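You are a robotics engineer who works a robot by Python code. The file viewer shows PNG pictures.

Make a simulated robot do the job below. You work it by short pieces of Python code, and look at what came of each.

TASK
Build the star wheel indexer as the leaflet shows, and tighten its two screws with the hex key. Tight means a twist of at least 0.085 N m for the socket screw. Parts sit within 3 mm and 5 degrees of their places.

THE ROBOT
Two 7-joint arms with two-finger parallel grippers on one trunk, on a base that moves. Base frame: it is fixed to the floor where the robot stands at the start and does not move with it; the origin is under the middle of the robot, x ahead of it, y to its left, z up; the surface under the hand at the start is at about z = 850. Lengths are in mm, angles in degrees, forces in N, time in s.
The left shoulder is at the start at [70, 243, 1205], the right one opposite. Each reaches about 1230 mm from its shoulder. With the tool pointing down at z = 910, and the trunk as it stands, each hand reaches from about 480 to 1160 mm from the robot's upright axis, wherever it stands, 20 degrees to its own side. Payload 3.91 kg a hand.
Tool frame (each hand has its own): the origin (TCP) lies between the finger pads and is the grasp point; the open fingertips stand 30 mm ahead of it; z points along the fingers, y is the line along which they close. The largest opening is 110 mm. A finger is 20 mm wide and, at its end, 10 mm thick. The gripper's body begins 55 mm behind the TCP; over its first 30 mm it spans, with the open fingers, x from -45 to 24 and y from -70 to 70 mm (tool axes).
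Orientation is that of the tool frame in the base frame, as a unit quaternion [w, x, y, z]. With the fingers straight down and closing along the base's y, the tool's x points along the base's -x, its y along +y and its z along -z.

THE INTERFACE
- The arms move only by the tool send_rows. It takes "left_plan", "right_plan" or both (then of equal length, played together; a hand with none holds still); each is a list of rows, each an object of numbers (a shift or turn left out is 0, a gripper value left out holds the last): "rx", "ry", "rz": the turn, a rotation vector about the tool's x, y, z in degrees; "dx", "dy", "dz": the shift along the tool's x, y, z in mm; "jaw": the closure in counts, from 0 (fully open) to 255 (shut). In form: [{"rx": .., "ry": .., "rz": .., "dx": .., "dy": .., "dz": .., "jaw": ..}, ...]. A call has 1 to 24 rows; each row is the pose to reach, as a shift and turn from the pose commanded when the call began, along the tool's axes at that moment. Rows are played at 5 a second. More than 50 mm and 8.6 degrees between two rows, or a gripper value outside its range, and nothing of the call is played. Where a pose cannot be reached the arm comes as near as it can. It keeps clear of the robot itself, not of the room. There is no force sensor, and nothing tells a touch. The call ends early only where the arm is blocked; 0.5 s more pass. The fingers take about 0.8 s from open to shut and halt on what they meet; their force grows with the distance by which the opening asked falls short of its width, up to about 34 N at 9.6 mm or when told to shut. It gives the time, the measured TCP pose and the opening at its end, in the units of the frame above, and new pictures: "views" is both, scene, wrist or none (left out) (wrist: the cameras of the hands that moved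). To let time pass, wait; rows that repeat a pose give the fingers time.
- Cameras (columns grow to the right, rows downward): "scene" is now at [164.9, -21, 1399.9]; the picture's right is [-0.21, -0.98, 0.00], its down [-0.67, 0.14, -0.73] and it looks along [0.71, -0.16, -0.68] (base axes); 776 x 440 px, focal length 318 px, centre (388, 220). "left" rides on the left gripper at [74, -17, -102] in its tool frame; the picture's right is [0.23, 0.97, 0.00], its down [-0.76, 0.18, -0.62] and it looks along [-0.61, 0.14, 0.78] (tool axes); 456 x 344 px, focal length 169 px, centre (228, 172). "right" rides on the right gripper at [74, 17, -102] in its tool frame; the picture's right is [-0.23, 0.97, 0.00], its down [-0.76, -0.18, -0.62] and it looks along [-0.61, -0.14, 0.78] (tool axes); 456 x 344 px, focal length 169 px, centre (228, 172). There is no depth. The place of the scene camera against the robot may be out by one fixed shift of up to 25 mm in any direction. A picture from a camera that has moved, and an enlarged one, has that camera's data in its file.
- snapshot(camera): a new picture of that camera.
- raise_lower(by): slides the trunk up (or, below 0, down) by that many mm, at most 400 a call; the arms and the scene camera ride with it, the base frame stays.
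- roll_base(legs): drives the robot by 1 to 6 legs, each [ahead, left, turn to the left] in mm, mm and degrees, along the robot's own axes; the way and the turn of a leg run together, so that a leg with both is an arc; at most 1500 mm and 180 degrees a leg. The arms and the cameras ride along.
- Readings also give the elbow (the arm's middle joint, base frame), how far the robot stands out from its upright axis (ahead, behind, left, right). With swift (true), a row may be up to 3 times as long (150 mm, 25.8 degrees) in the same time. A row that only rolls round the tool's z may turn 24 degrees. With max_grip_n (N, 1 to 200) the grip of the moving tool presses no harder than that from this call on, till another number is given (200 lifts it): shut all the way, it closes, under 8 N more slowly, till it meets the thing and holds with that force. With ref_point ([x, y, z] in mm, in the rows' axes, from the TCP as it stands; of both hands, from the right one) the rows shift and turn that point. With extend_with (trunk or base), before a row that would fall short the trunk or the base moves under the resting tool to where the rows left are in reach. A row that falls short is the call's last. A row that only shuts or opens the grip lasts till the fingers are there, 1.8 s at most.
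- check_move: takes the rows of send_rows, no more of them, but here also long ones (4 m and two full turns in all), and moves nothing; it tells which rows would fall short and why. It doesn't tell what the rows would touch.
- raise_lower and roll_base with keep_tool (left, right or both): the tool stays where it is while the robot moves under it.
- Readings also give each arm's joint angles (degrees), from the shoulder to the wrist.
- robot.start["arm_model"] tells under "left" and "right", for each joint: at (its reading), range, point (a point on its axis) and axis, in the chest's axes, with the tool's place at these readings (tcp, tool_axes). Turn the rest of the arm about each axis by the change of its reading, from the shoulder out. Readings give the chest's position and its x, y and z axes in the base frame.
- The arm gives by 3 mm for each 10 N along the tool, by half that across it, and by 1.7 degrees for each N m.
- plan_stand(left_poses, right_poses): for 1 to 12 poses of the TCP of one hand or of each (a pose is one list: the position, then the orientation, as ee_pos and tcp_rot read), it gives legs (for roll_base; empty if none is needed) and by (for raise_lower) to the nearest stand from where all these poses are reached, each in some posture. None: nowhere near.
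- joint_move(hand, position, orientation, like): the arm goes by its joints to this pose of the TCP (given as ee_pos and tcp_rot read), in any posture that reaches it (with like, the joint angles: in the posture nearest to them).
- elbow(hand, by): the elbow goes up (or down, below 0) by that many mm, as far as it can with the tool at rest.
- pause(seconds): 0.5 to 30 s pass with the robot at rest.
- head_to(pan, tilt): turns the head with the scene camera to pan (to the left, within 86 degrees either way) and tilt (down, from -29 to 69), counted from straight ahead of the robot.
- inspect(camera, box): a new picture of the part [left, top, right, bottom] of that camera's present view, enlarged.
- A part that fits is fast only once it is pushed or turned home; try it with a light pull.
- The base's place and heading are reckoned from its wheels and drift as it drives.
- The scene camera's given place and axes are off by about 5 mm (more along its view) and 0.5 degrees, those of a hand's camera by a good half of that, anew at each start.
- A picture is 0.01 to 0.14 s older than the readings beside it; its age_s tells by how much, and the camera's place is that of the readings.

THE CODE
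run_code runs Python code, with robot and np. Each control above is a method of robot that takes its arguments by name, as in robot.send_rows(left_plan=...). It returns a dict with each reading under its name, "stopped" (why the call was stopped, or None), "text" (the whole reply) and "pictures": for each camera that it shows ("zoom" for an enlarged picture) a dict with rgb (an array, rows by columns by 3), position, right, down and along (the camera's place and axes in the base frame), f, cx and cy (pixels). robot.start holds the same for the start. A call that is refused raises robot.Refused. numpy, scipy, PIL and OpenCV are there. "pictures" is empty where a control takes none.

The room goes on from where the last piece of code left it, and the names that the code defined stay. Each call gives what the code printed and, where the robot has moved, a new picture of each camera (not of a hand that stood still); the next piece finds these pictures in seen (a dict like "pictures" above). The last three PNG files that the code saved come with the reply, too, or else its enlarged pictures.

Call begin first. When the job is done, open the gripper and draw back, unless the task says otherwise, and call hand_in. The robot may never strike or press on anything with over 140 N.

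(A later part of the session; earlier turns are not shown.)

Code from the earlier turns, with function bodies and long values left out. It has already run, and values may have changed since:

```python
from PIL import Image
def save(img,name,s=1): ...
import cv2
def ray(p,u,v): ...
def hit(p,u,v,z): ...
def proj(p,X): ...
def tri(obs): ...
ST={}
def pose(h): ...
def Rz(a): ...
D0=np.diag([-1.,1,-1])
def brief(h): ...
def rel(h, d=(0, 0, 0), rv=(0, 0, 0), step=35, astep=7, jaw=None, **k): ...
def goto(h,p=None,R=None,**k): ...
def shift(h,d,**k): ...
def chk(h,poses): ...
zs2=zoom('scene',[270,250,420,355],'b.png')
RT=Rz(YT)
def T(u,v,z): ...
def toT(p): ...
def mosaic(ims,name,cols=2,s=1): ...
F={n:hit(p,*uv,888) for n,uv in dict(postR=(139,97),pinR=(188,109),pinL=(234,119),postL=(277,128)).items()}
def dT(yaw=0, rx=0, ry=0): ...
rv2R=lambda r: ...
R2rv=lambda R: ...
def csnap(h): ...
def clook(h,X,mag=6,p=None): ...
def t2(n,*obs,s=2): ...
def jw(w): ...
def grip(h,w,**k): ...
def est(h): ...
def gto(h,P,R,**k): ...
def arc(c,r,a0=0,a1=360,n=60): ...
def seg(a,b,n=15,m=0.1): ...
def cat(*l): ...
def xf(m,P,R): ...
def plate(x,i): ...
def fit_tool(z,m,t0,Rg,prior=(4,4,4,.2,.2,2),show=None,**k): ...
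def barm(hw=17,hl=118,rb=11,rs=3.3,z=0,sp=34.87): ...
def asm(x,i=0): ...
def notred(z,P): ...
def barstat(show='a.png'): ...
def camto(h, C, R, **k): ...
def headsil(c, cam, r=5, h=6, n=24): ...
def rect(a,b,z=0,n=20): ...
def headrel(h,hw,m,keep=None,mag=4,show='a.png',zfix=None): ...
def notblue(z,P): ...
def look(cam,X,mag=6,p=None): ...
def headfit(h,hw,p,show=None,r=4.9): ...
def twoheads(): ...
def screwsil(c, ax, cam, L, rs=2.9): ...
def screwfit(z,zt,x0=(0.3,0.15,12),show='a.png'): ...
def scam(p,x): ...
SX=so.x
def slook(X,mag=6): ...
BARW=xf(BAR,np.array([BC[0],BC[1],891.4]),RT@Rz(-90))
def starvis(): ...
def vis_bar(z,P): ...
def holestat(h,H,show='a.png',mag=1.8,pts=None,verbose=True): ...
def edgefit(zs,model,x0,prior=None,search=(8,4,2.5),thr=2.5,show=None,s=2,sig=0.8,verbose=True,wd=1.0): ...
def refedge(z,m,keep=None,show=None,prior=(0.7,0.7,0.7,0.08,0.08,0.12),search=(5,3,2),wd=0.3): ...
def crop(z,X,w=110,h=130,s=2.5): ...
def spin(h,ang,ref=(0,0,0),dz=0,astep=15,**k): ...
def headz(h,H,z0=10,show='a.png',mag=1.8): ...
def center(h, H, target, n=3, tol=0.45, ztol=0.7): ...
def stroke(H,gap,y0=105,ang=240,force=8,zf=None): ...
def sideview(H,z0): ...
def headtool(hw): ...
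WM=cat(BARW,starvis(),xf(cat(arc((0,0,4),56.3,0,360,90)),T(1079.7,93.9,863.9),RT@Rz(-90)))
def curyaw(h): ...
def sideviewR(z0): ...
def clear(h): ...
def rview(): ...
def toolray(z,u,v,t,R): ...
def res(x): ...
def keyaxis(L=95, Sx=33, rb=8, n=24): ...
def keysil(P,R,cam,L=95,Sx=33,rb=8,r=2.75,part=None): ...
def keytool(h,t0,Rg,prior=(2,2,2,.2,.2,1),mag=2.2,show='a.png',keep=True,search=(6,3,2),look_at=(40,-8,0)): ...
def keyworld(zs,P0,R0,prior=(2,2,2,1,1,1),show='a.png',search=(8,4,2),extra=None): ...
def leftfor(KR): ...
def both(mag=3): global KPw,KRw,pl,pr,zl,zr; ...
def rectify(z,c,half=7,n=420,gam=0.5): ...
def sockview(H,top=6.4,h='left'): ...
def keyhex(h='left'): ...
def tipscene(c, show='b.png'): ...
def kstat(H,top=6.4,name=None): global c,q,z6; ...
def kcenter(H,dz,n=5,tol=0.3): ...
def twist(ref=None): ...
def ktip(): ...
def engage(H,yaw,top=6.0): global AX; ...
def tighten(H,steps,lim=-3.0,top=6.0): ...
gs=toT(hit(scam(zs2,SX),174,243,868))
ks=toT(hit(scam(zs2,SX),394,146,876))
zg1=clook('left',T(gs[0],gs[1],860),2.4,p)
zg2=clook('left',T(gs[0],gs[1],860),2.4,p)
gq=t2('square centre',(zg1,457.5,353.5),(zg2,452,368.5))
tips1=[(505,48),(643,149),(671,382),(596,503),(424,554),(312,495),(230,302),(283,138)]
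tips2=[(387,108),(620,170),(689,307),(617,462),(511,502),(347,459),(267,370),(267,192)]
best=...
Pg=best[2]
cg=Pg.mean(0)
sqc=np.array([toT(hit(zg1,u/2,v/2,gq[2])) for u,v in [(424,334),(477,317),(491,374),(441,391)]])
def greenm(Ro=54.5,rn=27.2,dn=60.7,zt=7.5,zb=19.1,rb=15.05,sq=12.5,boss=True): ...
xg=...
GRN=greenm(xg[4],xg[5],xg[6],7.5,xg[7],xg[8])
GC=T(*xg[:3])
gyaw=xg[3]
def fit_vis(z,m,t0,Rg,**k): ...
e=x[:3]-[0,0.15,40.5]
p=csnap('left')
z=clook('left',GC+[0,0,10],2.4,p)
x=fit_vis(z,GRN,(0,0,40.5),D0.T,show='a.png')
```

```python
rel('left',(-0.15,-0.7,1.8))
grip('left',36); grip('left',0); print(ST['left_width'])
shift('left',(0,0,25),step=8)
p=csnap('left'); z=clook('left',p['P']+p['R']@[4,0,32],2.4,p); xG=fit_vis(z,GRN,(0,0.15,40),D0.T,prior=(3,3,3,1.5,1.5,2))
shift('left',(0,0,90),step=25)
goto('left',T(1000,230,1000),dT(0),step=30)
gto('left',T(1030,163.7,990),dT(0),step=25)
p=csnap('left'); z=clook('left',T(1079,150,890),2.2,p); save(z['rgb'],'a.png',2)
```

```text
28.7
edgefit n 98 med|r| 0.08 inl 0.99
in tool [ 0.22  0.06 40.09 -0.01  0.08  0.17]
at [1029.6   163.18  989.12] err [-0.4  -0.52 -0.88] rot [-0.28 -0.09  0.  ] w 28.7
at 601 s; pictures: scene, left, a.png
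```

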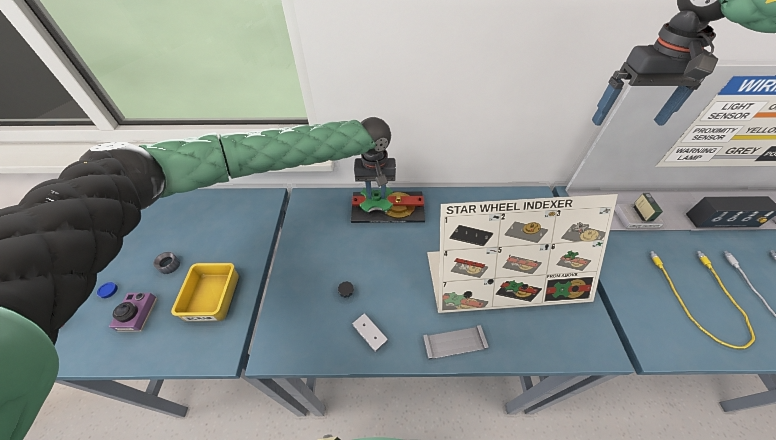

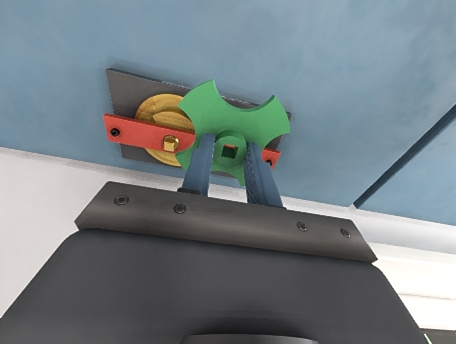

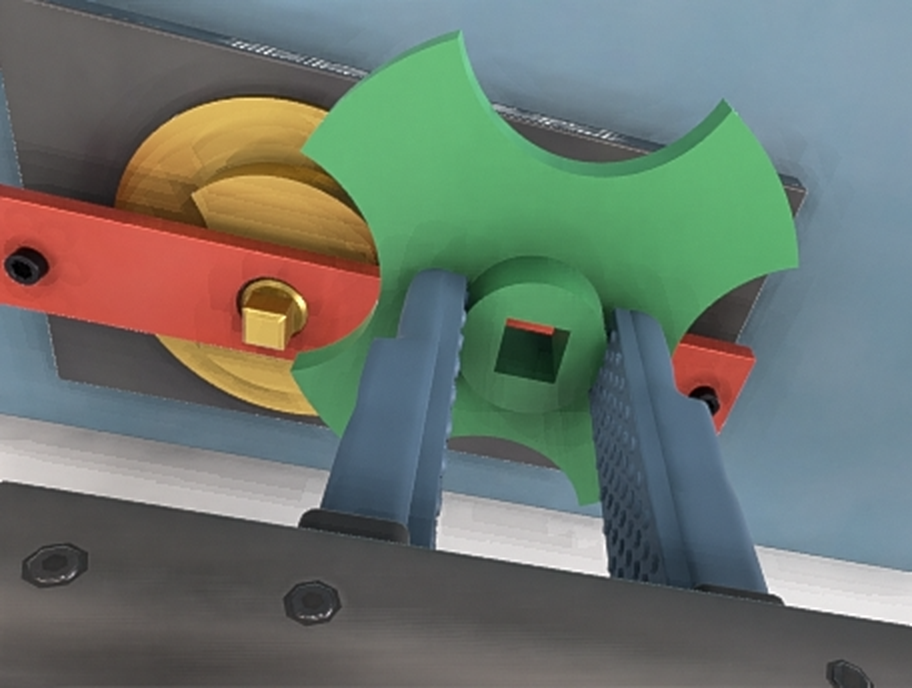

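```python
gto('left',T(1095,163.7,1075),dT(0),step=25)
def notgreen(z,P):
    im=z['rgb'].astype(int); g=((im[...,1]-im[...,0]>25)&(im[...,1]-im[...,2]>15)).astype(np.uint8)
    g=cv2.dilate(g,np.ones((7,7),np.uint8)); uv=proj(z,P).astype(int); H,W=g.shape
    ok=(uv[:,0]>=0)&(uv[:,0]<W)&(uv[:,1]>=0)&(uv[:,1]<H); uv[~ok]=0
    return ok&(g[uv[:,1],uv[:,0]]==0)&vis_bar(z,P)
p=csnap('left'); z=clook('left',T(1079,130,890),3,p); q=refedge(z,WM,notgreen,show='a.png'); print(toT(q['corr'][:3]))
ims=[]
for n in('pinL','pinR'):
    c0=np.array([*F[n][:2],902.]); z6=clook('left',c0,6,q); ims.append(rectify(z6,c0,half=14,gam=1.0) if False else None)
    a=np.linspace(14,-14,420); U,Vv=np.meshgrid(a,a,indexing='ij'); P=c0+np.stack([U,Vv,0*U],-1)@RT.T; uv=proj(z6,P.reshape(-1,3)).reshape(420,420,2)-0.5
    im=cv2.remap(z6['rgb'],uv[...,0].astype(np.float32),uv[...,1].astype(np.float32),cv2.INTER_CUBIC)
    cv2.rectangle(im,(120,120),(300,300),(0,255,0),1); ims[-1]=im
mosaic(ims,'b.png',s=1.4)
```

```text
at [1095.64  164.96 1074.12] err [ 0.64  1.26 -0.88] rot [ 0.2  -0.    0.04] w 28.7
[-0.863  0.502 -0.162]
at 604 s; pictures: scene, left, a.png, b.png
```

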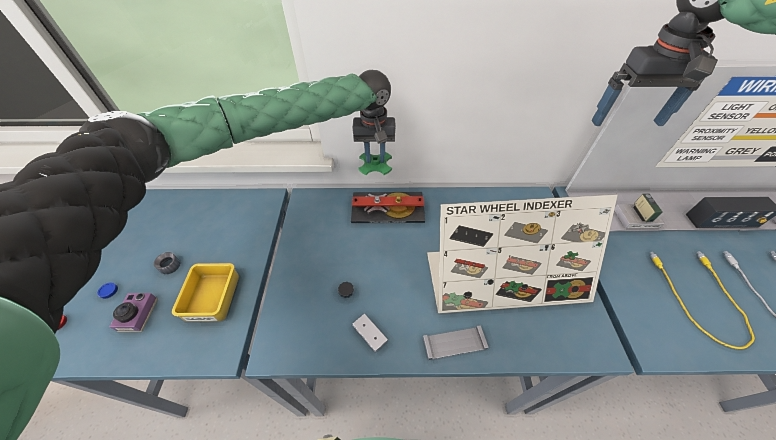

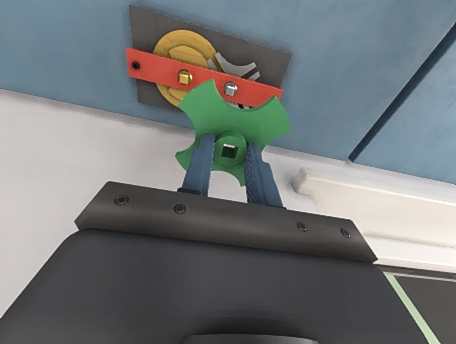

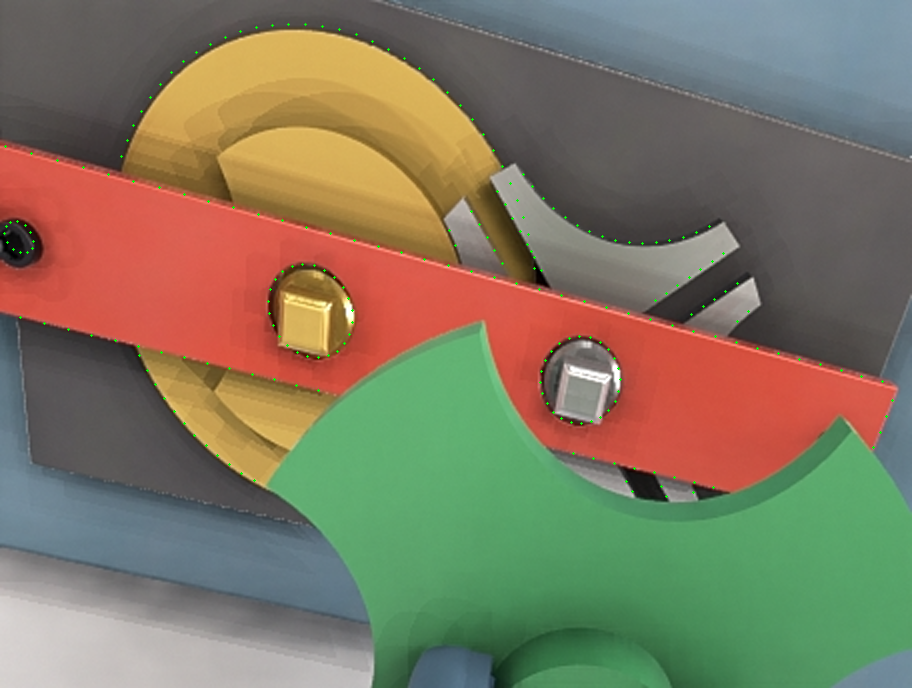

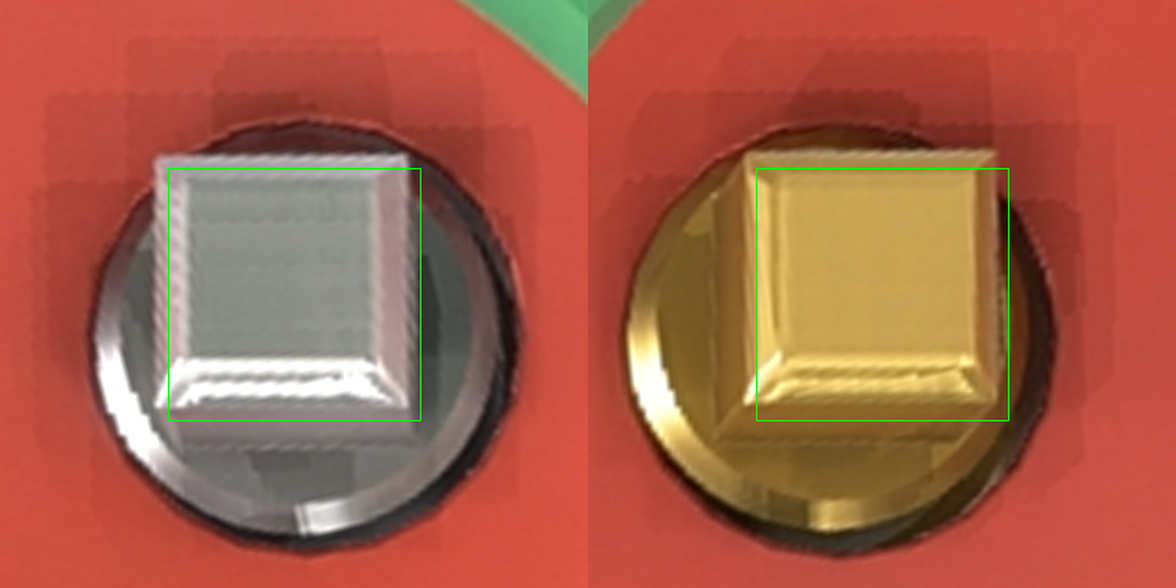

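```python
SQL=np.array([*F['pinL'][:2],0])+T(0.5,0.55,0); SQR=np.array([*F['pinR'][:2],0])+T(0.65,0.55,0)
def gstat(show='a.png'):
    p=csnap('left'); z=clook('left',T(1079,120,892),1.8,p); q=refedge(z,BARW,notgreen)
    z2=clook('left',p['P']+p['R']@[4,0,32],2.4,p)
    keep=notblue(z2,xf(GRN,z2['P']+z2['R']@xG[:3],z2['R']@D0.T)[0]); m=(GRN[0][keep],GRN[1][keep])
    x=edgefit([z2],lambda x,i: xf(m,z2['P']+z2['R']@x[:3],z2['R']@rv2R(x[3:6])@D0.T),xG,(3,3,3,1.5,1.5,2),verbose=False,show=show)
    X=q['P']+q['R']@x[:3]; Rg=q['R']@rv2R(x[3:6])@D0.T
    print('corr',toT(q['corr'][:3]).round(2),'bottom',toT(X-SQL).round(2),'rot',toT(R2rv(Rg@RT.T)).round(2),'inhand',x.round(2)); return toT(X-SQL)
gto('left',SQL+[0,0,912+40.1],dT(0.15),step=15)
e=gstat()
for i in range(3):
    d=-(e-[0,0,905]); 
    if np.linalg.norm(d[:2])<0.5 and abs(d[2])<1.5: break
    shift('left',T(*(np.sign(d)*np.maximum(abs(d)-0.6,abs(d)*0.3))),step=6); e=gstat()
```

```text
at [1078.6   163.68  953.1 ] err [-1.35 -0.62  1.  ] rot [ 0.19  0.02 -0.17] w 28.7
corr [0.62 0.98 0.04] bottom [ -1.05   0.54 913.16] rot [ 0.22  0.24 -0.11] inhand [ 0.3   0.04 39.98 -0.03  0.23  0.18]
corr [-0.1   0.29  0.69] bottom [ -0.66  -0.49 904.76] rot [ 0.32  0.21 -0.2 ] inhand [ 0.29  0.05 40.   -0.05  0.21  0.16]
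corr [-0.01  0.25  0.59] bottom [ -0.64  -0.4  905.13] rot [ 0.28  0.22 -0.2 ] inhand [ 0.31  0.04 39.98 -0.02  0.24  0.17]
corr [ 0.29 -0.28 -0.13] bottom [ -0.64   0.9  905.72] rot [ 0.35  0.26 -0.08] inhand [ 0.31  0.04 39.96 -0.05  0.28  0.15]
at 607 s; pictures: scene, left, a.png
```

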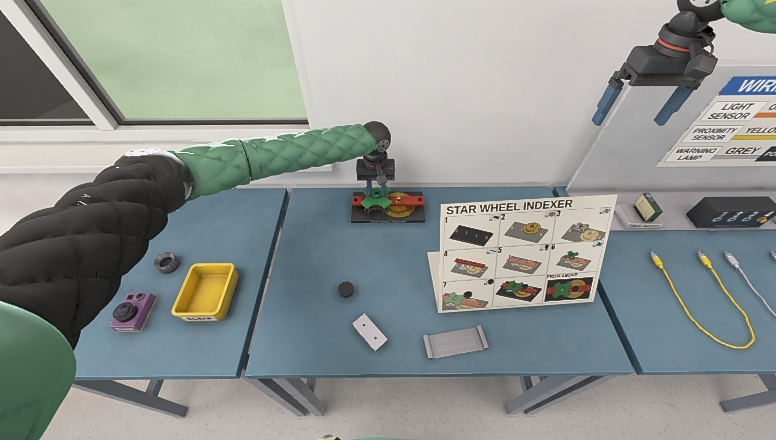

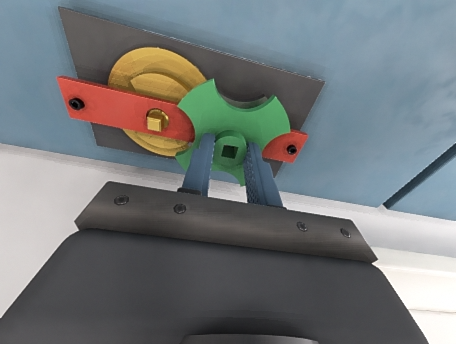

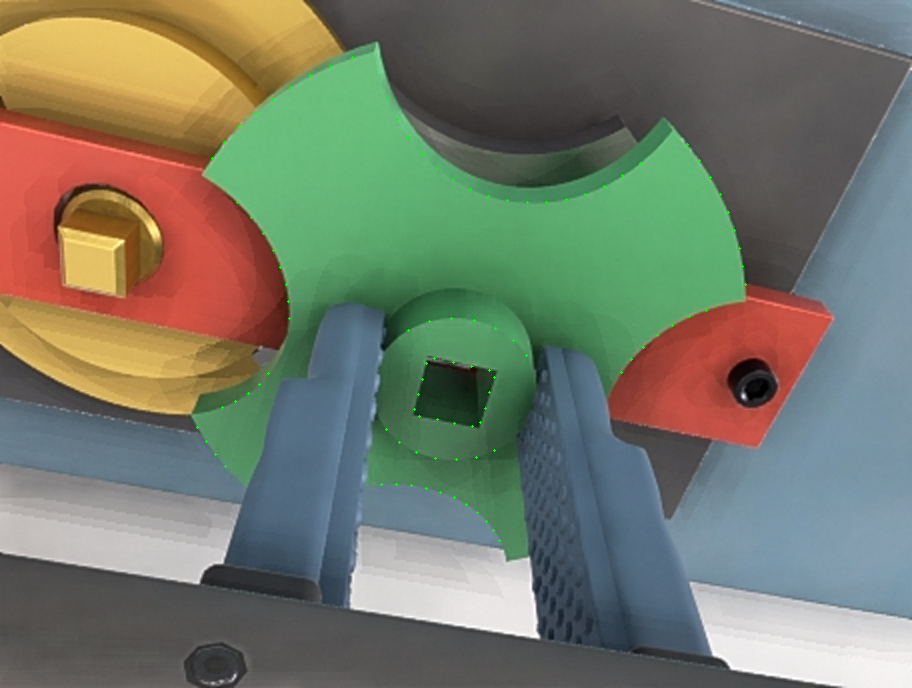

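```python
shift('left',T(0.3,-0.25,-2.5)); e=gstat(); zp=e[2]
for dz in (2.5,2.5,2.5,2,2,1.5,1.5):
    shift('left',T(0,0,-dz)); e=gstat()
    if zp-e[2]<0.25*dz: print('rests'); break
    zp=e[2]
```

```text
corr [0.39 0.09 0.5 ] bottom [ -0.39  -0.14 902.66] rot [ 0.31  0.23 -0.11] inhand [ 0.31  0.04 39.98 -0.04  0.24  0.17]
corr [-0.07 -0.05  0.34] bottom [ -0.37   0.17 900.58] rot [ 0.23  0.26 -0.1 ] inhand [ 0.31  0.04 39.98 -0.03  0.24  0.17]
corr [0.57 0.77 0.55] bottom [ -0.16  -0.01 897.7 ] rot [ 0.37  0.13 -0.01] inhand [ 0.29  0.05 39.95 -0.11  0.15  0.15]
corr [ 0.72 -0.06  0.46] bottom [ -0.28   0.37 895.48] rot [ 0.33  0.19 -0.09] inhand [ 0.3   0.05 39.97 -0.11  0.19  0.15]
corr [0.83 0.51 0.74] bottom [ -0.07  -0.01 893.64] rot [ 0.4   0.17 -0.08] inhand [ 0.29  0.04 39.95 -0.14  0.15  0.16]
corr [ 0.19 -0.05  0.71] bottom [ -0.46   0.22 892.95] rot [ 0.34  0.1  -0.12] inhand [ 0.29  0.05 39.96 -0.12  0.15  0.16]
corr [ 0.22 -0.04  0.72] bottom [ -0.47   0.2  892.95] rot [ 0.31  0.2  -0.1 ] inhand [ 0.3   0.05 39.96 -0.12  0.17  0.14]
rests
at 611 s; pictures: scene, left, a.png
```

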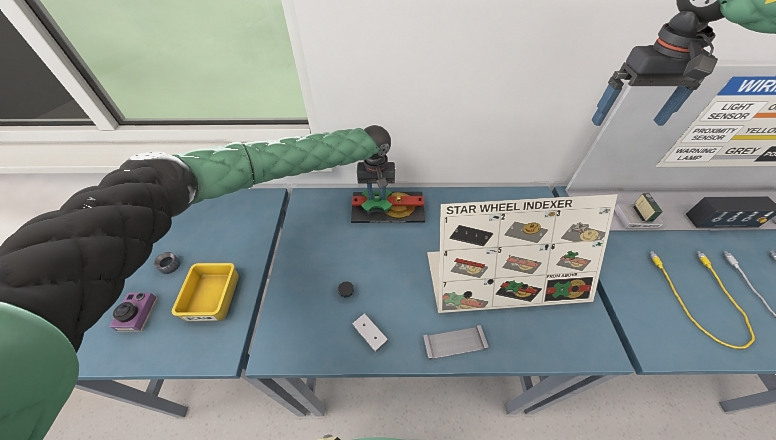

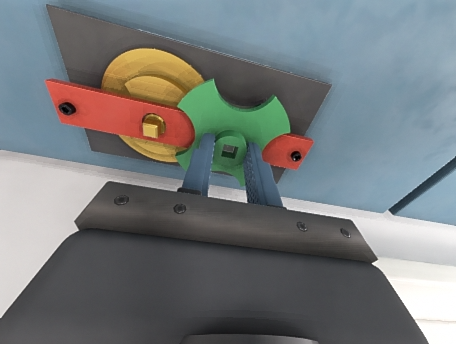

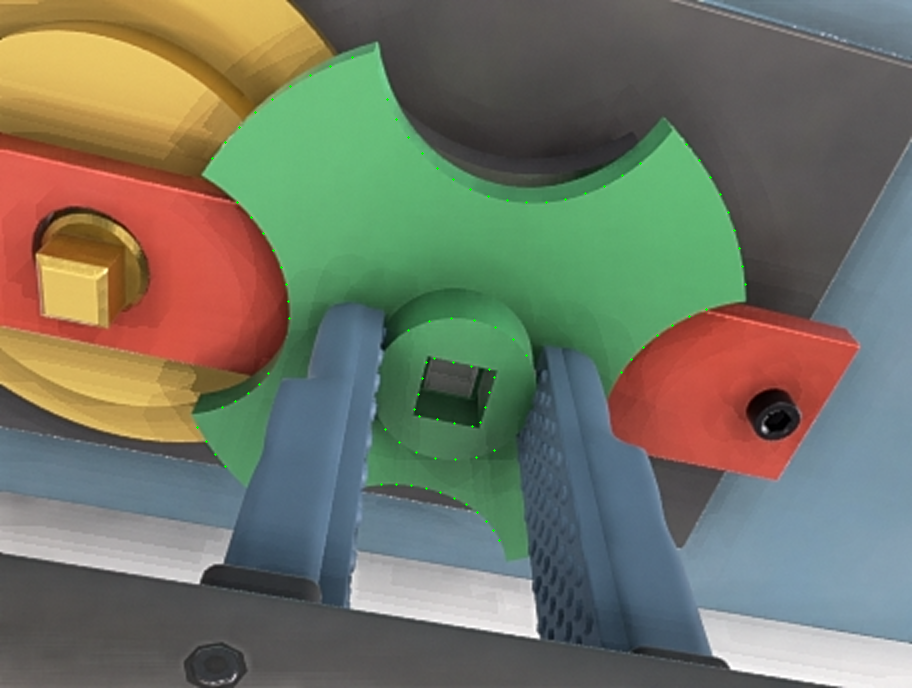

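```python
shift('left',T(0,0,-3)); e=gstat()
shift('left',T(0,0,5.5)); e=gstat()
grip('left',50)
shift('left',(0,0,35),step=10)
goto('left',T(1040,200,965),dT(0,ry=-15),step=20,jaw=0)
goto('left',T(985,215,925),dT(-15,ry=-55),step=15); print(brief('left'))
p=csnap('left'); z=clook('left',T(1070,170,893),3.2,p); save(z['rgb'],'a.png',2); zGside=z
```

```text
corr [ 0.17 -0.05  0.71] bottom [ -0.4    0.16 892.9 ] rot [ 0.26  0.23 -0.1 ] inhand [ 0.29  0.06 39.97 -0.14  0.18  0.14]
corr [0.26 0.01 0.7 ] bottom [ -0.06  -0.01 892.94] rot [ 0.33  0.17 -0.12] inhand [ 0.29  0.04 39.95 -0.11  0.14  0.16]
left t=616.6 p=[1007.    32.3  923.5] rpy=[ 19.77 -52.37 -35.05] w=109.9 q=[60.3, 33.8, -102.8, 102.2, -2.5, -68.2, 87.0] el=[803.1, 519.6, 1239.1]
at 617 s; pictures: scene, left, a.png
```

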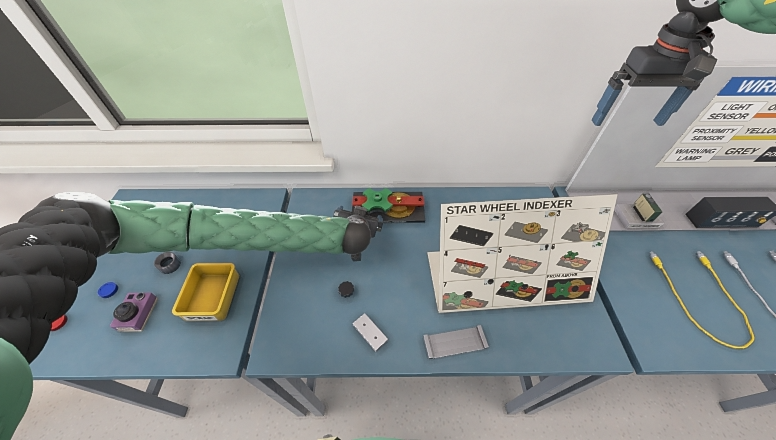

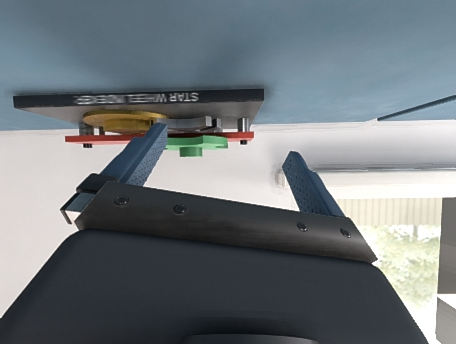

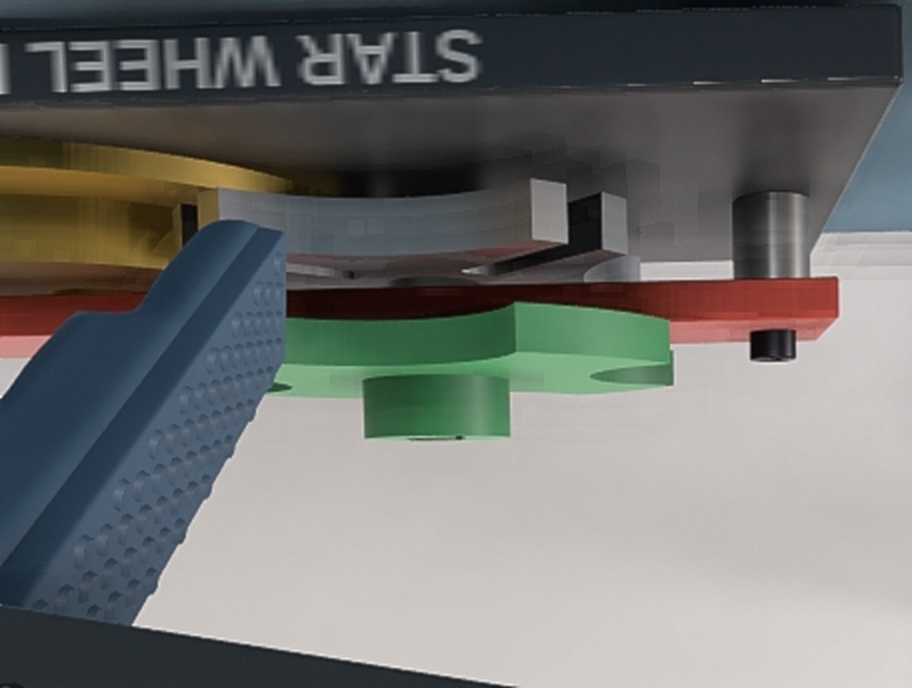

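```python
goto('left',T(985,215,985),dT(-10,ry=-30),step=20)
goto('left',T(830,244,985),dT(0),step=25)
goto('left',T(810,262,955),dT(0),step=25)
p=csnap('left'); zn1=clook('left',T(770,244,875),4.5,p)
goto('left',T(775,310,925),dT(-85,rx=-30),step=20); print(brief('left'))
p=csnap('left'); zn2=clook('left',T(770,244,868),5,p)
save(zn1['rgb'],'a.png',2); save(zn2['rgb'],'b.png',2)
```

```text
left t=623.9 p=[819.7 165.2 926.1] rpy=[ -2.86 -29.81 -95.03] w=109.9 q=[68.4, 54.9, -111.0, 116.2, 74.4, -35.0, -24.4] el=[739.1, 689.8, 1338.3]
at 624 s; pictures: scene, left, a.png, b.png
```

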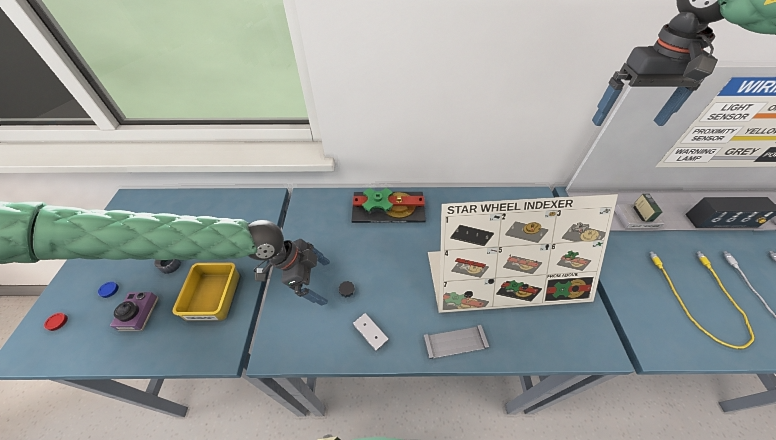

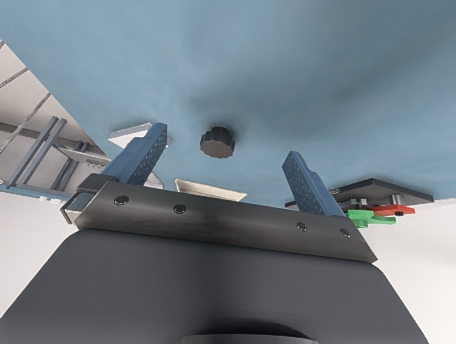

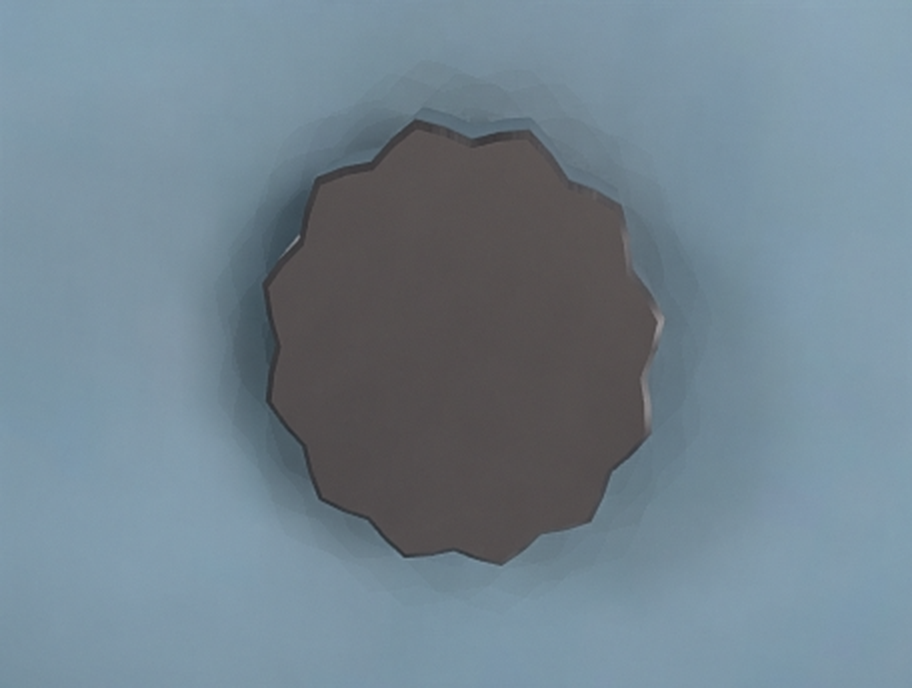

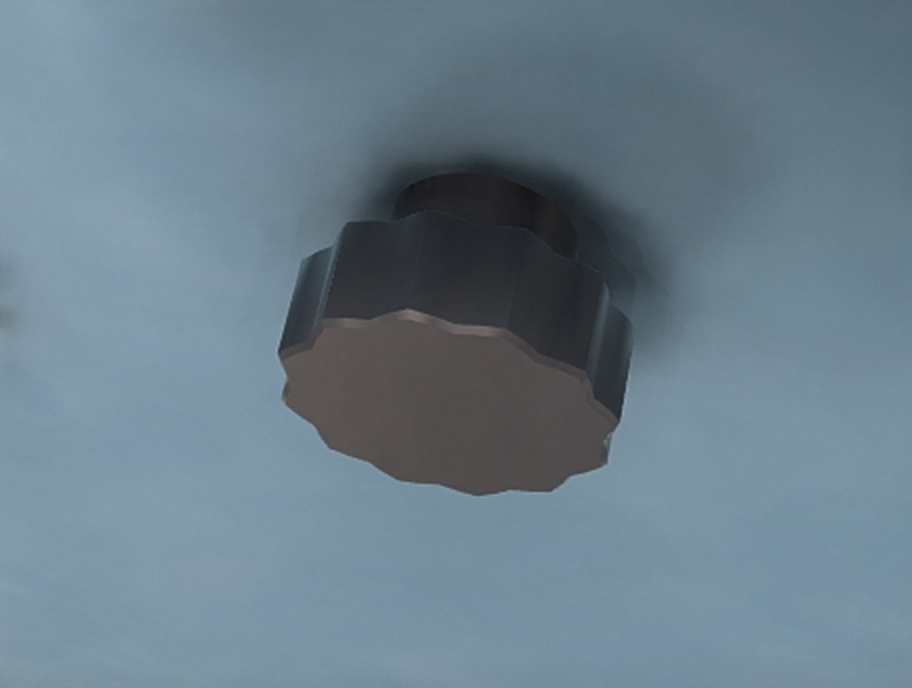

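```python
lob=[(416,119),(530,129),(622,205),(664,320),(652,432),(592,522),(502,566),(405,558),(319,499),(266,402),(263,286),(315,179)]
val=[(472,139),(570,180),(634,272),(648,378),(612,470),(540,536),(455,552),(368,520),(302,446),(274,346),(299,240),(372,161)]
kc=t2('top',(zn1,462,360),(zn2,448,408))
Pk=np.array([toT(hit(zn1,u/2,v/2,kc[2])) for u,v in lob]); Pv=np.array([toT(hit(zn1,u/2,v/2,kc[2])) for u,v in val]); ck=Pk.mean(0)
ang=np.degrees(np.arctan2(*(Pk-ck).T[[1,0]])); print(ck,np.linalg.norm(Pk-ck,axis=1).mean(),np.linalg.norm(Pv-ck,axis=1).mean(),ang%30)
def knobm(Ro=20,Ri=18,z=0):
    vs=[np.array([(Ro if k%2==0 else Ri)*np.cos(np.radians(15*k)),(Ro if k%2==0 else Ri)*np.sin(np.radians(15*k)),z]) for k in range(25)]
    return cat(*[seg(vs[k],vs[k+1],4,0.2) for k in range(24)])
def farside(m,cam,c,lim=-0.3):
    d=(m[0]-c)[:,:2]; d=d/np.linalg.norm(d,axis=1)[:,None]; e=(cam-c)[:2]; e=e/np.linalg.norm(e); k=d@e<lim; return k
zs=[zn1,zn2]; a0=np.median(ang%30); m0=xf(knobm(),T(*ck),RT@Rz(a0)); kk=[farside(m0,zn1['position'],T(*ck),0.5),farside(m0,zn2['position'],T(*ck),-0.1)]
def mod(x,i):
    m=xf(knobm(x[4],x[5]),T(*x[:3]),RT@Rz(x[3])); return m[0][kk[i]],m[1][kk[i]]
xn=edgefit(zs,mod,[*ck,a0,20,18],search=(6,3,2),show='a.png'); print(xn)
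NC=T(*xn[:3])
def hitr(z,px,py,r):
    o,d=ray(z,px/2,py/2); oo=(o-NC)[:2]; a=d[:2]@d[:2]; b=oo@d[:2]; s=(-b-np.sqrt(b*b-a*(oo@oo-r*r)))/a; return (o+s*d)[2]
print('lobe bottom',hitr(zn2,430,210,xn[4]),'lobe top',hitr(zn2,408,309,xn[4]),[ (r,round(hitr(zn2,482,174,r),1)) for r in (10,11,12,13)])
print('stem width',np.linalg.norm(hit(zn2,392/2,215/2,855)-hit(zn2,578/2,245/2,855)))
```

```text
top [770.9 245.3 877.4] [0.21, 0.21]
[771.141 245.313 877.37 ] 21.91554915506263 19.99311780188885 [23.564 23.811 23.925 23.564 24.338 23.954 23.676 23.876 23.583 23.918 24.324 24.156]
edgefit n 108 med|r| 0.57 inl 0.68
[771.258 245.472 878.407  23.465  21.587  19.611]
lobe bottom 863.7291824641495 lobe top 877.4063636433793 [(10, np.float64(849.2)), (11, np.float64(850.0)), (12, np.float64(850.8)), (13, np.float64(851.5))]
stem width 23.727753809752937
at 624 s; pictures: a.png
```

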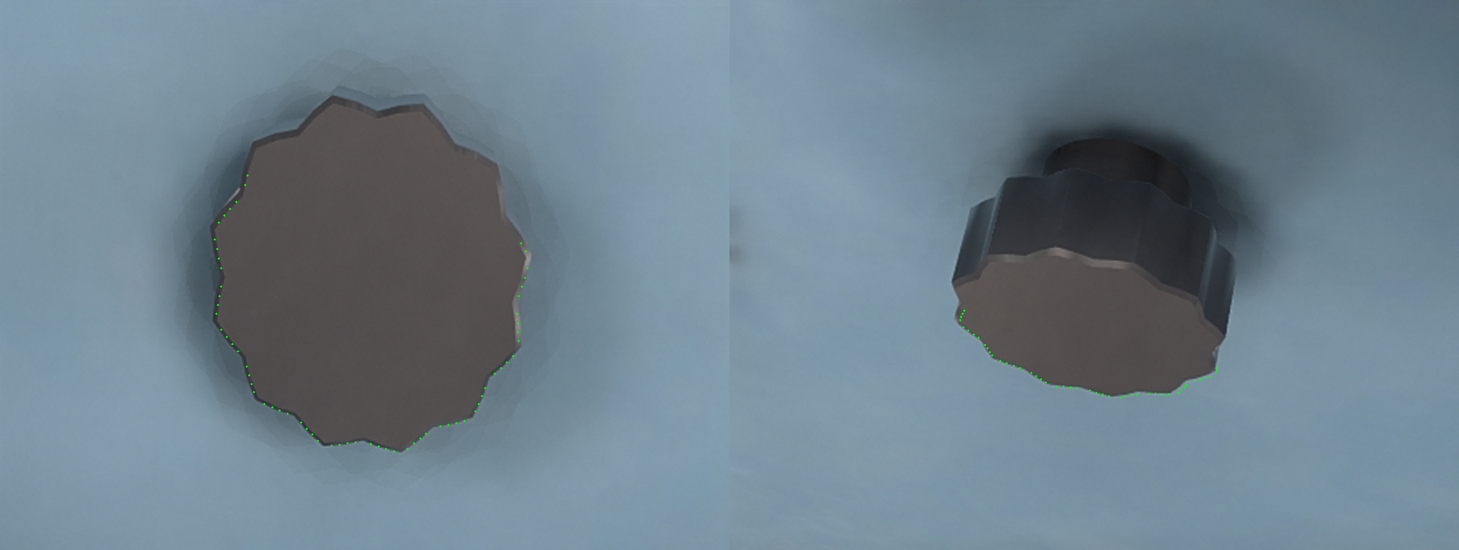

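```python
NC=T(771.2,245.4,877.5); nyaw=8.8
KN=knobm(21.9,19.95,0)   # outline at the foot of the top chamfer
goto('left',T(772,280,960),dT(-50,rx=-10),step=20,jaw=jw(66))
gto('left',NC+[0,0,50],dT(nyaw),step=15)
Rkn=D0.T@Rz(15)
def knobtool(t0,prior=(3,3,1,.1,.1,2),show='a.png',search=(8,4,2)):
    p=csnap('left'); z=clook('left',p['P']+p['R']@(np.array(t0)+[3,0,5]),4,p)
    m=xf(KN,z['P']+z['R']@np.array(t0),z['R']@Rkn); c0=z['P']+z['R']@np.array(t0)
    k=notblue(z,m[0])
    x=edgefit([z],lambda x,i: xf((KN[0][k],KN[1][k]),z['P']+z['R']@x[:3],z['R']@rv2R(x[3:])@Rkn),[*t0,0,0,0],prior,show=show,search=search,thr=1.5); print('knob top in tool',x.round(2)); return x
P,R=est('left'); x=knobtool(R.T@(NC-P))
e=x[:3]-[0,0.15,18.0]; rel('left',np.sign(e)*np.maximum(abs(e)-0.5,abs(e)*0.4),(0,0,x[5]),step=8)
P,R=est('left'); x=knobtool(R.T@(NC-P))
```

```text
at [771.83 245.27 926.21] err [ 0.63 -0.13 -1.29] rot [ 0.07  0.01 -0.12] w 66.0
edgefit n 95 med|r| 0.32 inl 0.8
knob top in tool [ 1.63 -0.18 49.35 -0.04 -0.03 -0.06]
edgefit n 80 med|r| 0.44 inl 0.8
knob top in tool [-0.98  0.38 21.86  0.07  0.11  0.05]
at 629 s; pictures: scene, left, a.png
```

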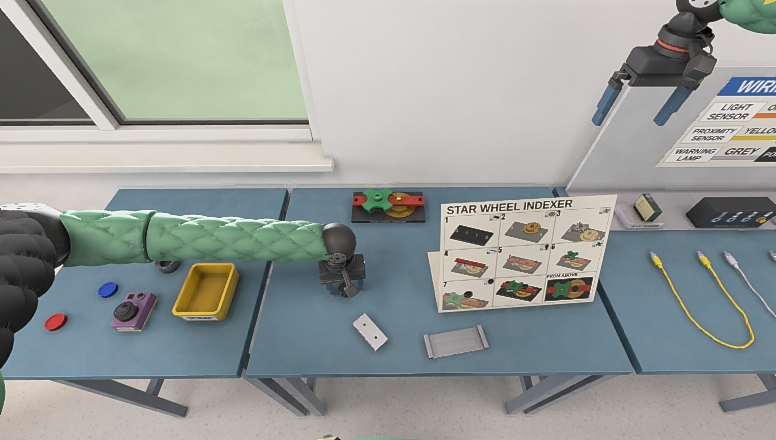

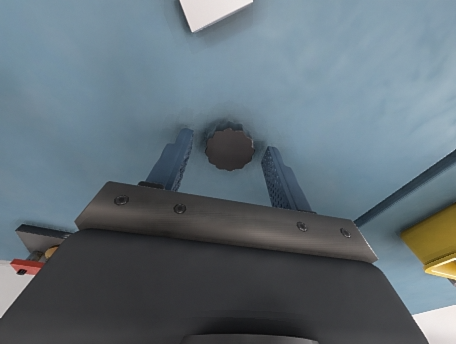

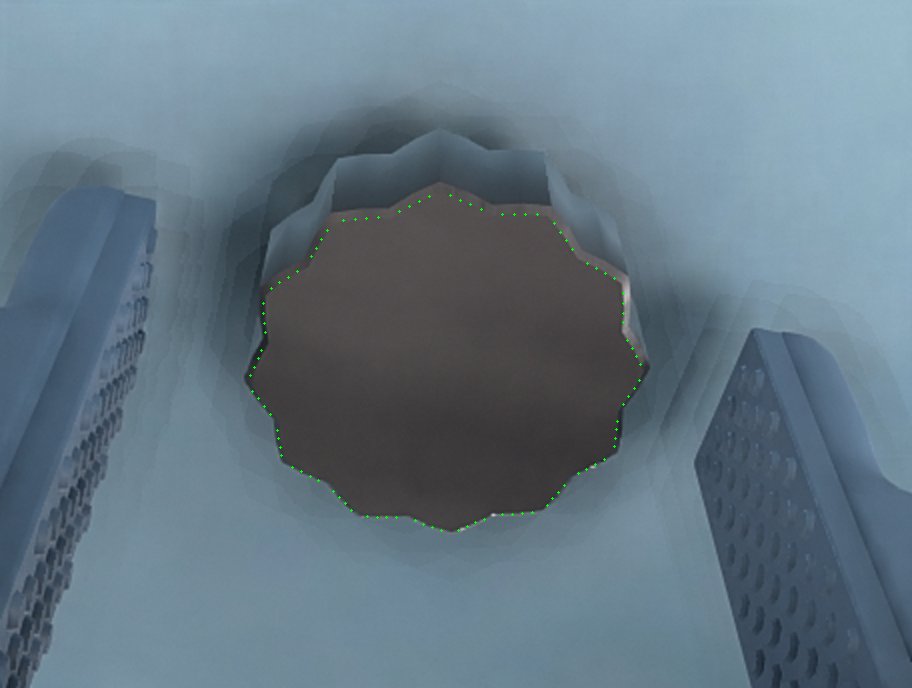

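```python
KN=knobm(21.15,19.2,0.6)
P,R=est('left'); print(toT(P)); x=knobtool(R.T@(NC-P),prior=(3,3,0.3,.1,.1,2),search=(5,3,2))
grip('left',48); grip('left',0); print(ST['left_width'])
xN=knobtool(x[:3],prior=(3,3,0.3,.1,.1,2),search=(5,3,2))
shift('left',(0,0,30),step=8)
xN=knobtool(xN[:3],prior=(3,3,0.3,.5,.5,2),search=(5,3,2))
zt=np.array([-0.6,-0.78,0.15]); zt/=np.linalg.norm(zt); xt=np.array([0,0,1.]); xt-=zt*(xt@zt); xt/=np.linalg.norm(xt)
RLK=RT@np.stack([xt,np.cross(zt,xt),zt],1)
chk('left',[(T(780,330,1200),dT(-60)),(T(780,330,1400),dT(-127,rx=0)),(T(750,330,1480),RLK)])
RLK2=RLK@Rz(180); chk('left',[(T(780,330,1200),dT(30)),(T(780,330,1400),dT(53)),(T(750,330,1480),RLK2)])
print(toT(R2rv(RLK@dT(-127).T)),toT(R2rv(RLK2@dT(53).T)),toT(R2rv(RLK@dT(53).T)))
```

```text
[770.765 244.441 896.554]
edgefit n 84 med|r| 0.28 inl 0.82
knob top in tool [ 1.5  -0.16 18.38  0.05 -0.01 -0.08]
42.6
edgefit n 82 med|r| 0.29 inl 0.89
knob top in tool [ 3.28 -0.68 16.18 -0.02 -0.24 -0.28]
edgefit n 84 med|r| 0.18 inl 0.95
knob top in tool [ 3.73 -0.68 15.42 -0.01  0.02 -0.05]
every row is in reach
every row is in reach
[ 82.538 108.408 117.056] [ 82.538 108.408 117.056] [-78.503  59.77   -0.421]
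at 632 s; pictures: scene, left, a.png
```

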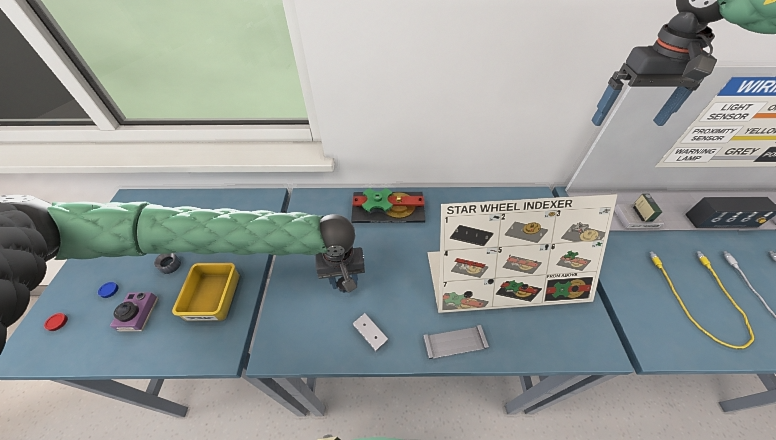

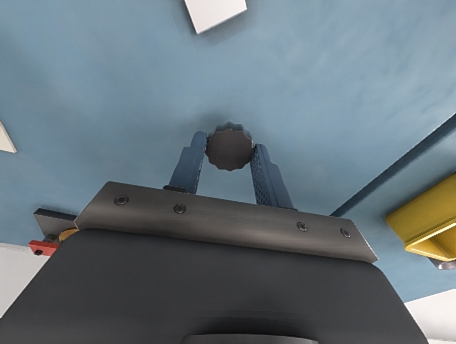

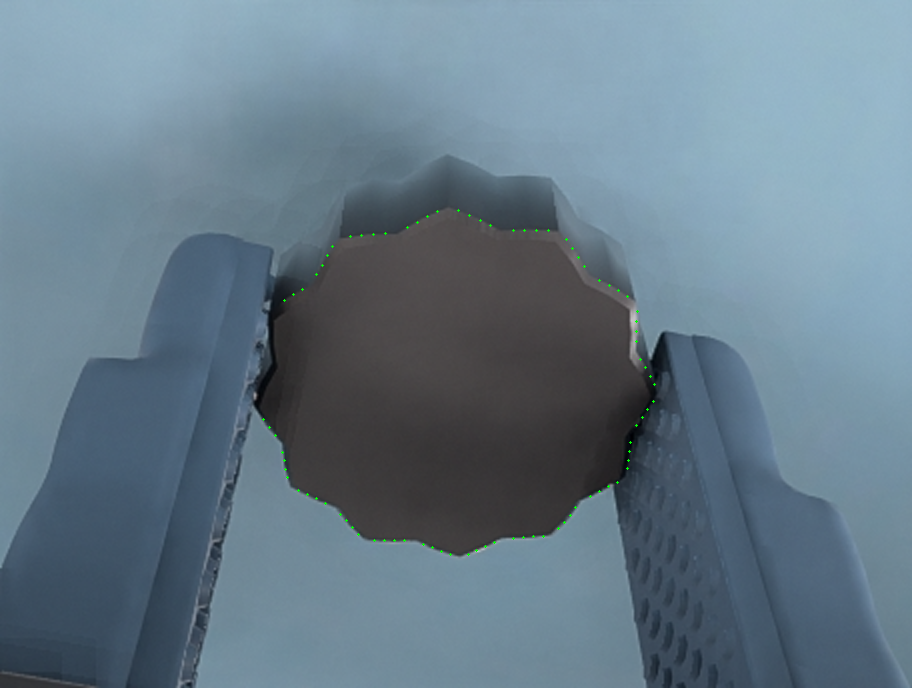

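```python
KN=knobm(21.9,19.95,0)
xN=knobtool((1.2,0,19.1),prior=(3,3,1,.1,.1,2),search=(2.5,2),show='b.png')
r1=chk('left',[(T(780,330,1200),dT(30)),(T(780,330,1400),dT(53)),(T(750,330,1480),RLK)])
r2=chk('left',[(T(780,330,1200),dT(-60)),(T(780,330,1400),dT(-127)),(T(750,330,1480),RLK2)])
goto('left',T(780,300,1100),dT(-20),step=30)
goto('left',T(780,330,1380),dT(-127),step=30); print(brief('left'))
goto('left',T(750,330,1480),RLK2,step=20,astep=6); print(brief('left'))
P,R=est('left'); zU=slook(P+R@[0,0,40],6); save(zU['rgb'],'a.png',1.6); PU,RU=P,R
```

```text
edgefit n 76 med|r| 0.19 inl 0.99
knob top in tool [ 1.07 -0.03 19.27  0.04  0.03 -0.05]
every row is in reach
every row is in reach
left t=637.3 p=[ 829.4  179.6 1380. ] rpy=[  -0.51   -0.05 -137.8 ] w=42.6 q=[96.3, 54.4, -84.5, 131.5, 99.7, -95.6, -49.4] el=[768.8, 680.4, 1519.8]
left t=641.4 p=[ 798.2  189.7 1479.6] rpy=[178.43 -81.2   44.  ] w=42.6 q=[40.2, 51.9, -30.1, 121.8, 164.2, -74.6, -64.0] el=[676.2, 692.4, 1232.9]
at 641 s; pictures: scene, left, b.png, a.png
```

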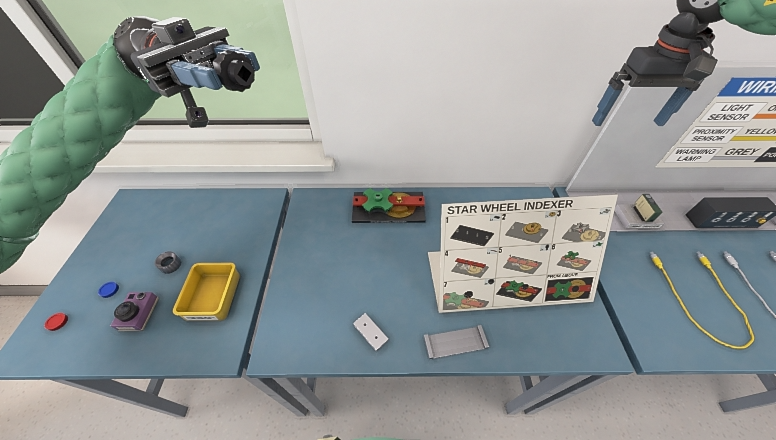

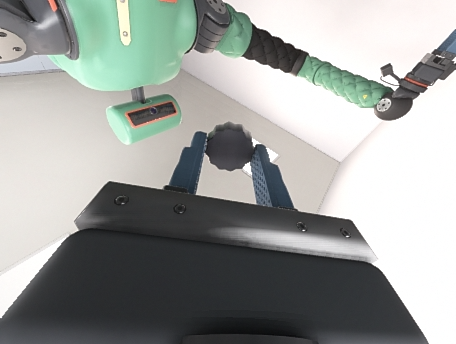

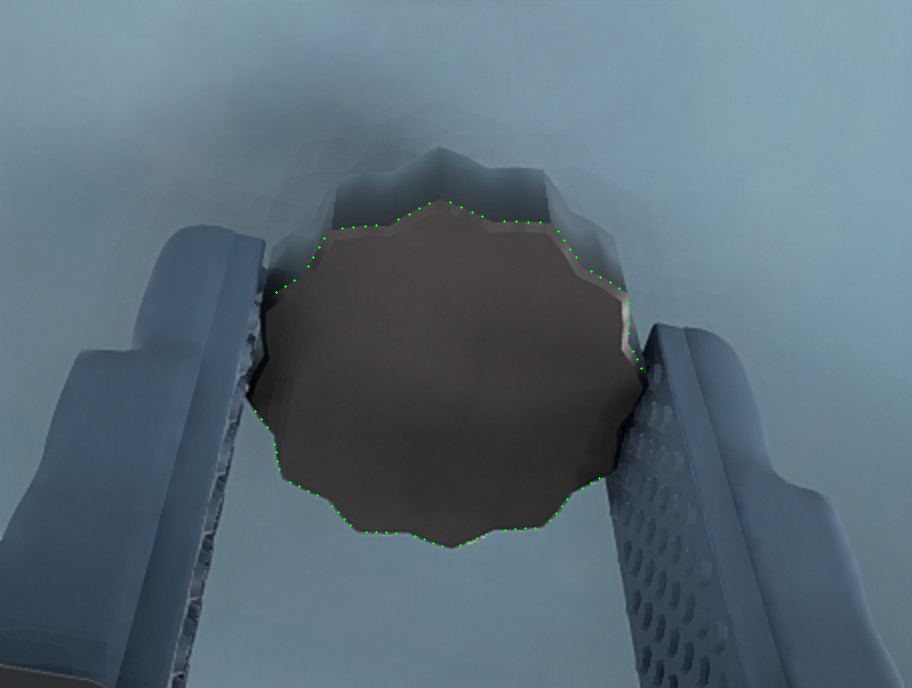

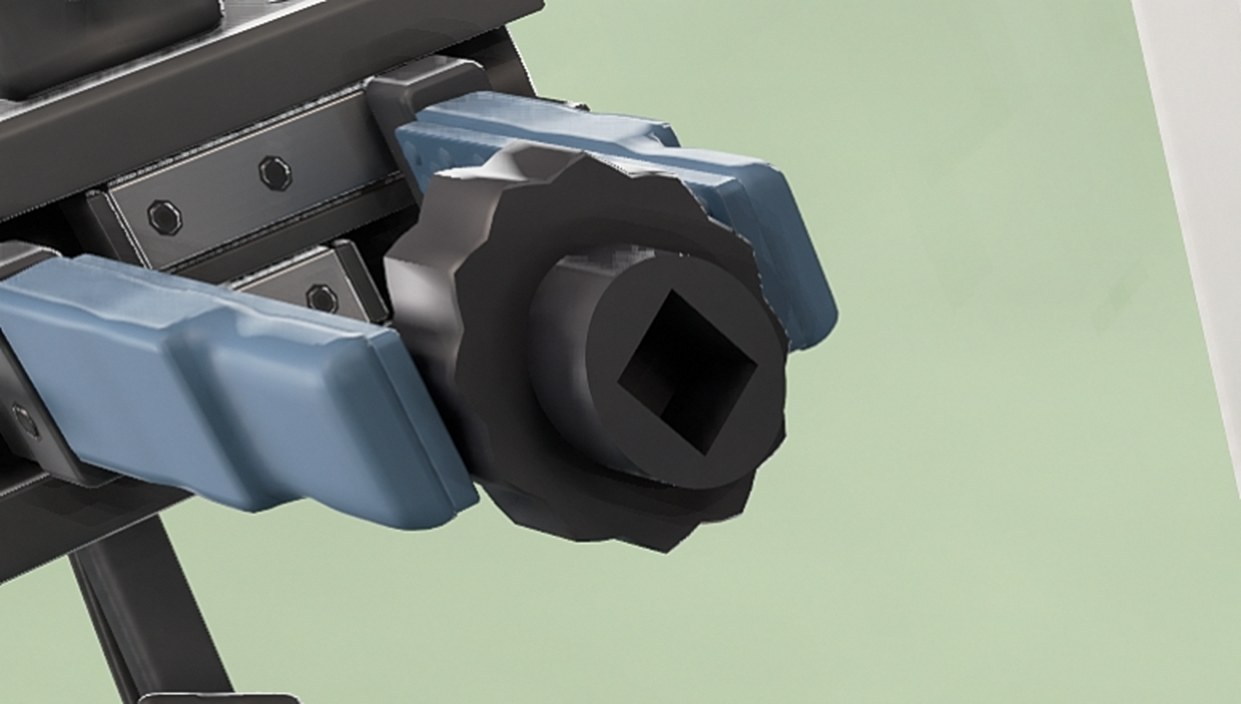

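```python
import inspect as _i
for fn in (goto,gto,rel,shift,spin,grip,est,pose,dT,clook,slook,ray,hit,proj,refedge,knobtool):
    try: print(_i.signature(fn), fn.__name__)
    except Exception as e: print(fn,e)
print(PU,RU)
pts=np.array([(671,289),(757,366),(706,456),(617,382),(687,372)])/1.6
print({k:(v if k!='rgb' else v.shape) for k,v in zU.items()})
```

```text
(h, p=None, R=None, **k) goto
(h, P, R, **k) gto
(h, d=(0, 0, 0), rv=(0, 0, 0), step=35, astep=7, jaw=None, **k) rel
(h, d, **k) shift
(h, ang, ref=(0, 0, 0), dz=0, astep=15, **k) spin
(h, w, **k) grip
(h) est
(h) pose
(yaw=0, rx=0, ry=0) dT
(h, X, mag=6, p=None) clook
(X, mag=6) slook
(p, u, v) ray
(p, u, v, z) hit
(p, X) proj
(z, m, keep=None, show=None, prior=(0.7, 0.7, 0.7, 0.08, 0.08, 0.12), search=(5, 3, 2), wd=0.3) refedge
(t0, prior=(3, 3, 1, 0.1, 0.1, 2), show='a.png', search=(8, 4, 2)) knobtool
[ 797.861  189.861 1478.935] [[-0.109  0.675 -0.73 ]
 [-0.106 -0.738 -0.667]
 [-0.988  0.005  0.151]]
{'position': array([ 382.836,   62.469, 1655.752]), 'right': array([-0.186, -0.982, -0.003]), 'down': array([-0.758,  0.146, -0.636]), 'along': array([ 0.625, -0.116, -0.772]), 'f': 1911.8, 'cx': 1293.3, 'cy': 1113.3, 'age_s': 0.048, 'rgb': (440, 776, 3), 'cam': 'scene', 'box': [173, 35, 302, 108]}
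at 641 s; pictures: none, as the robot has not moved
```

```python
def to_tool(p,px,zt,P,R):
    d=ray(p,*px); d=np.array(d)
    o=R.T@(p['position']-P); dd=R.T@d
    s=(zt-o[2])/dd[2]
    return o+s*dd
print(ray(zU,100,100))
for zt in (45.8,):
    Q=np.array([to_tool(zU,q,zt,PU,RU) for q in pts])
    print(Q)
    for i in range(4):
        e=Q[(i+1)%4]-Q[i]
        print(np.linalg.norm(e), np.degrees(np.arctan2(e[1],e[0]))%90)
    print(Q[:4].mean(0))
save(zU,'a.png') if False else None
from PIL import Image
im=Image.fromarray(zU['rgb']); im=im.resize((776*2,440*2),Image.BICUBIC); im.save('a.png')
```

```text
(array([ 382.836,   62.469, 1655.752]), array([ 0.885,  0.325, -0.335]))
Traceback (most recent call last):
  File "code132", line 9, in <module>
    Q=np.array([to_tool(zU,q,zt,PU,RU) for q in pts])
                ~~~~~~~^^^^^^^^^^^^^^^
  File "code132", line 4, in to_tool
    o=R.T@(p['position']-P); dd=R.T@d
                                ~~~^~
ValueError: matmul: Input operand 1 has a mismatch in its core dimension 0, with gufunc signature (n?,k),(k,m?)->(n?,m?) (size 2 is different from 3)
at 641 s; pictures: none, as the robot has not moved
```

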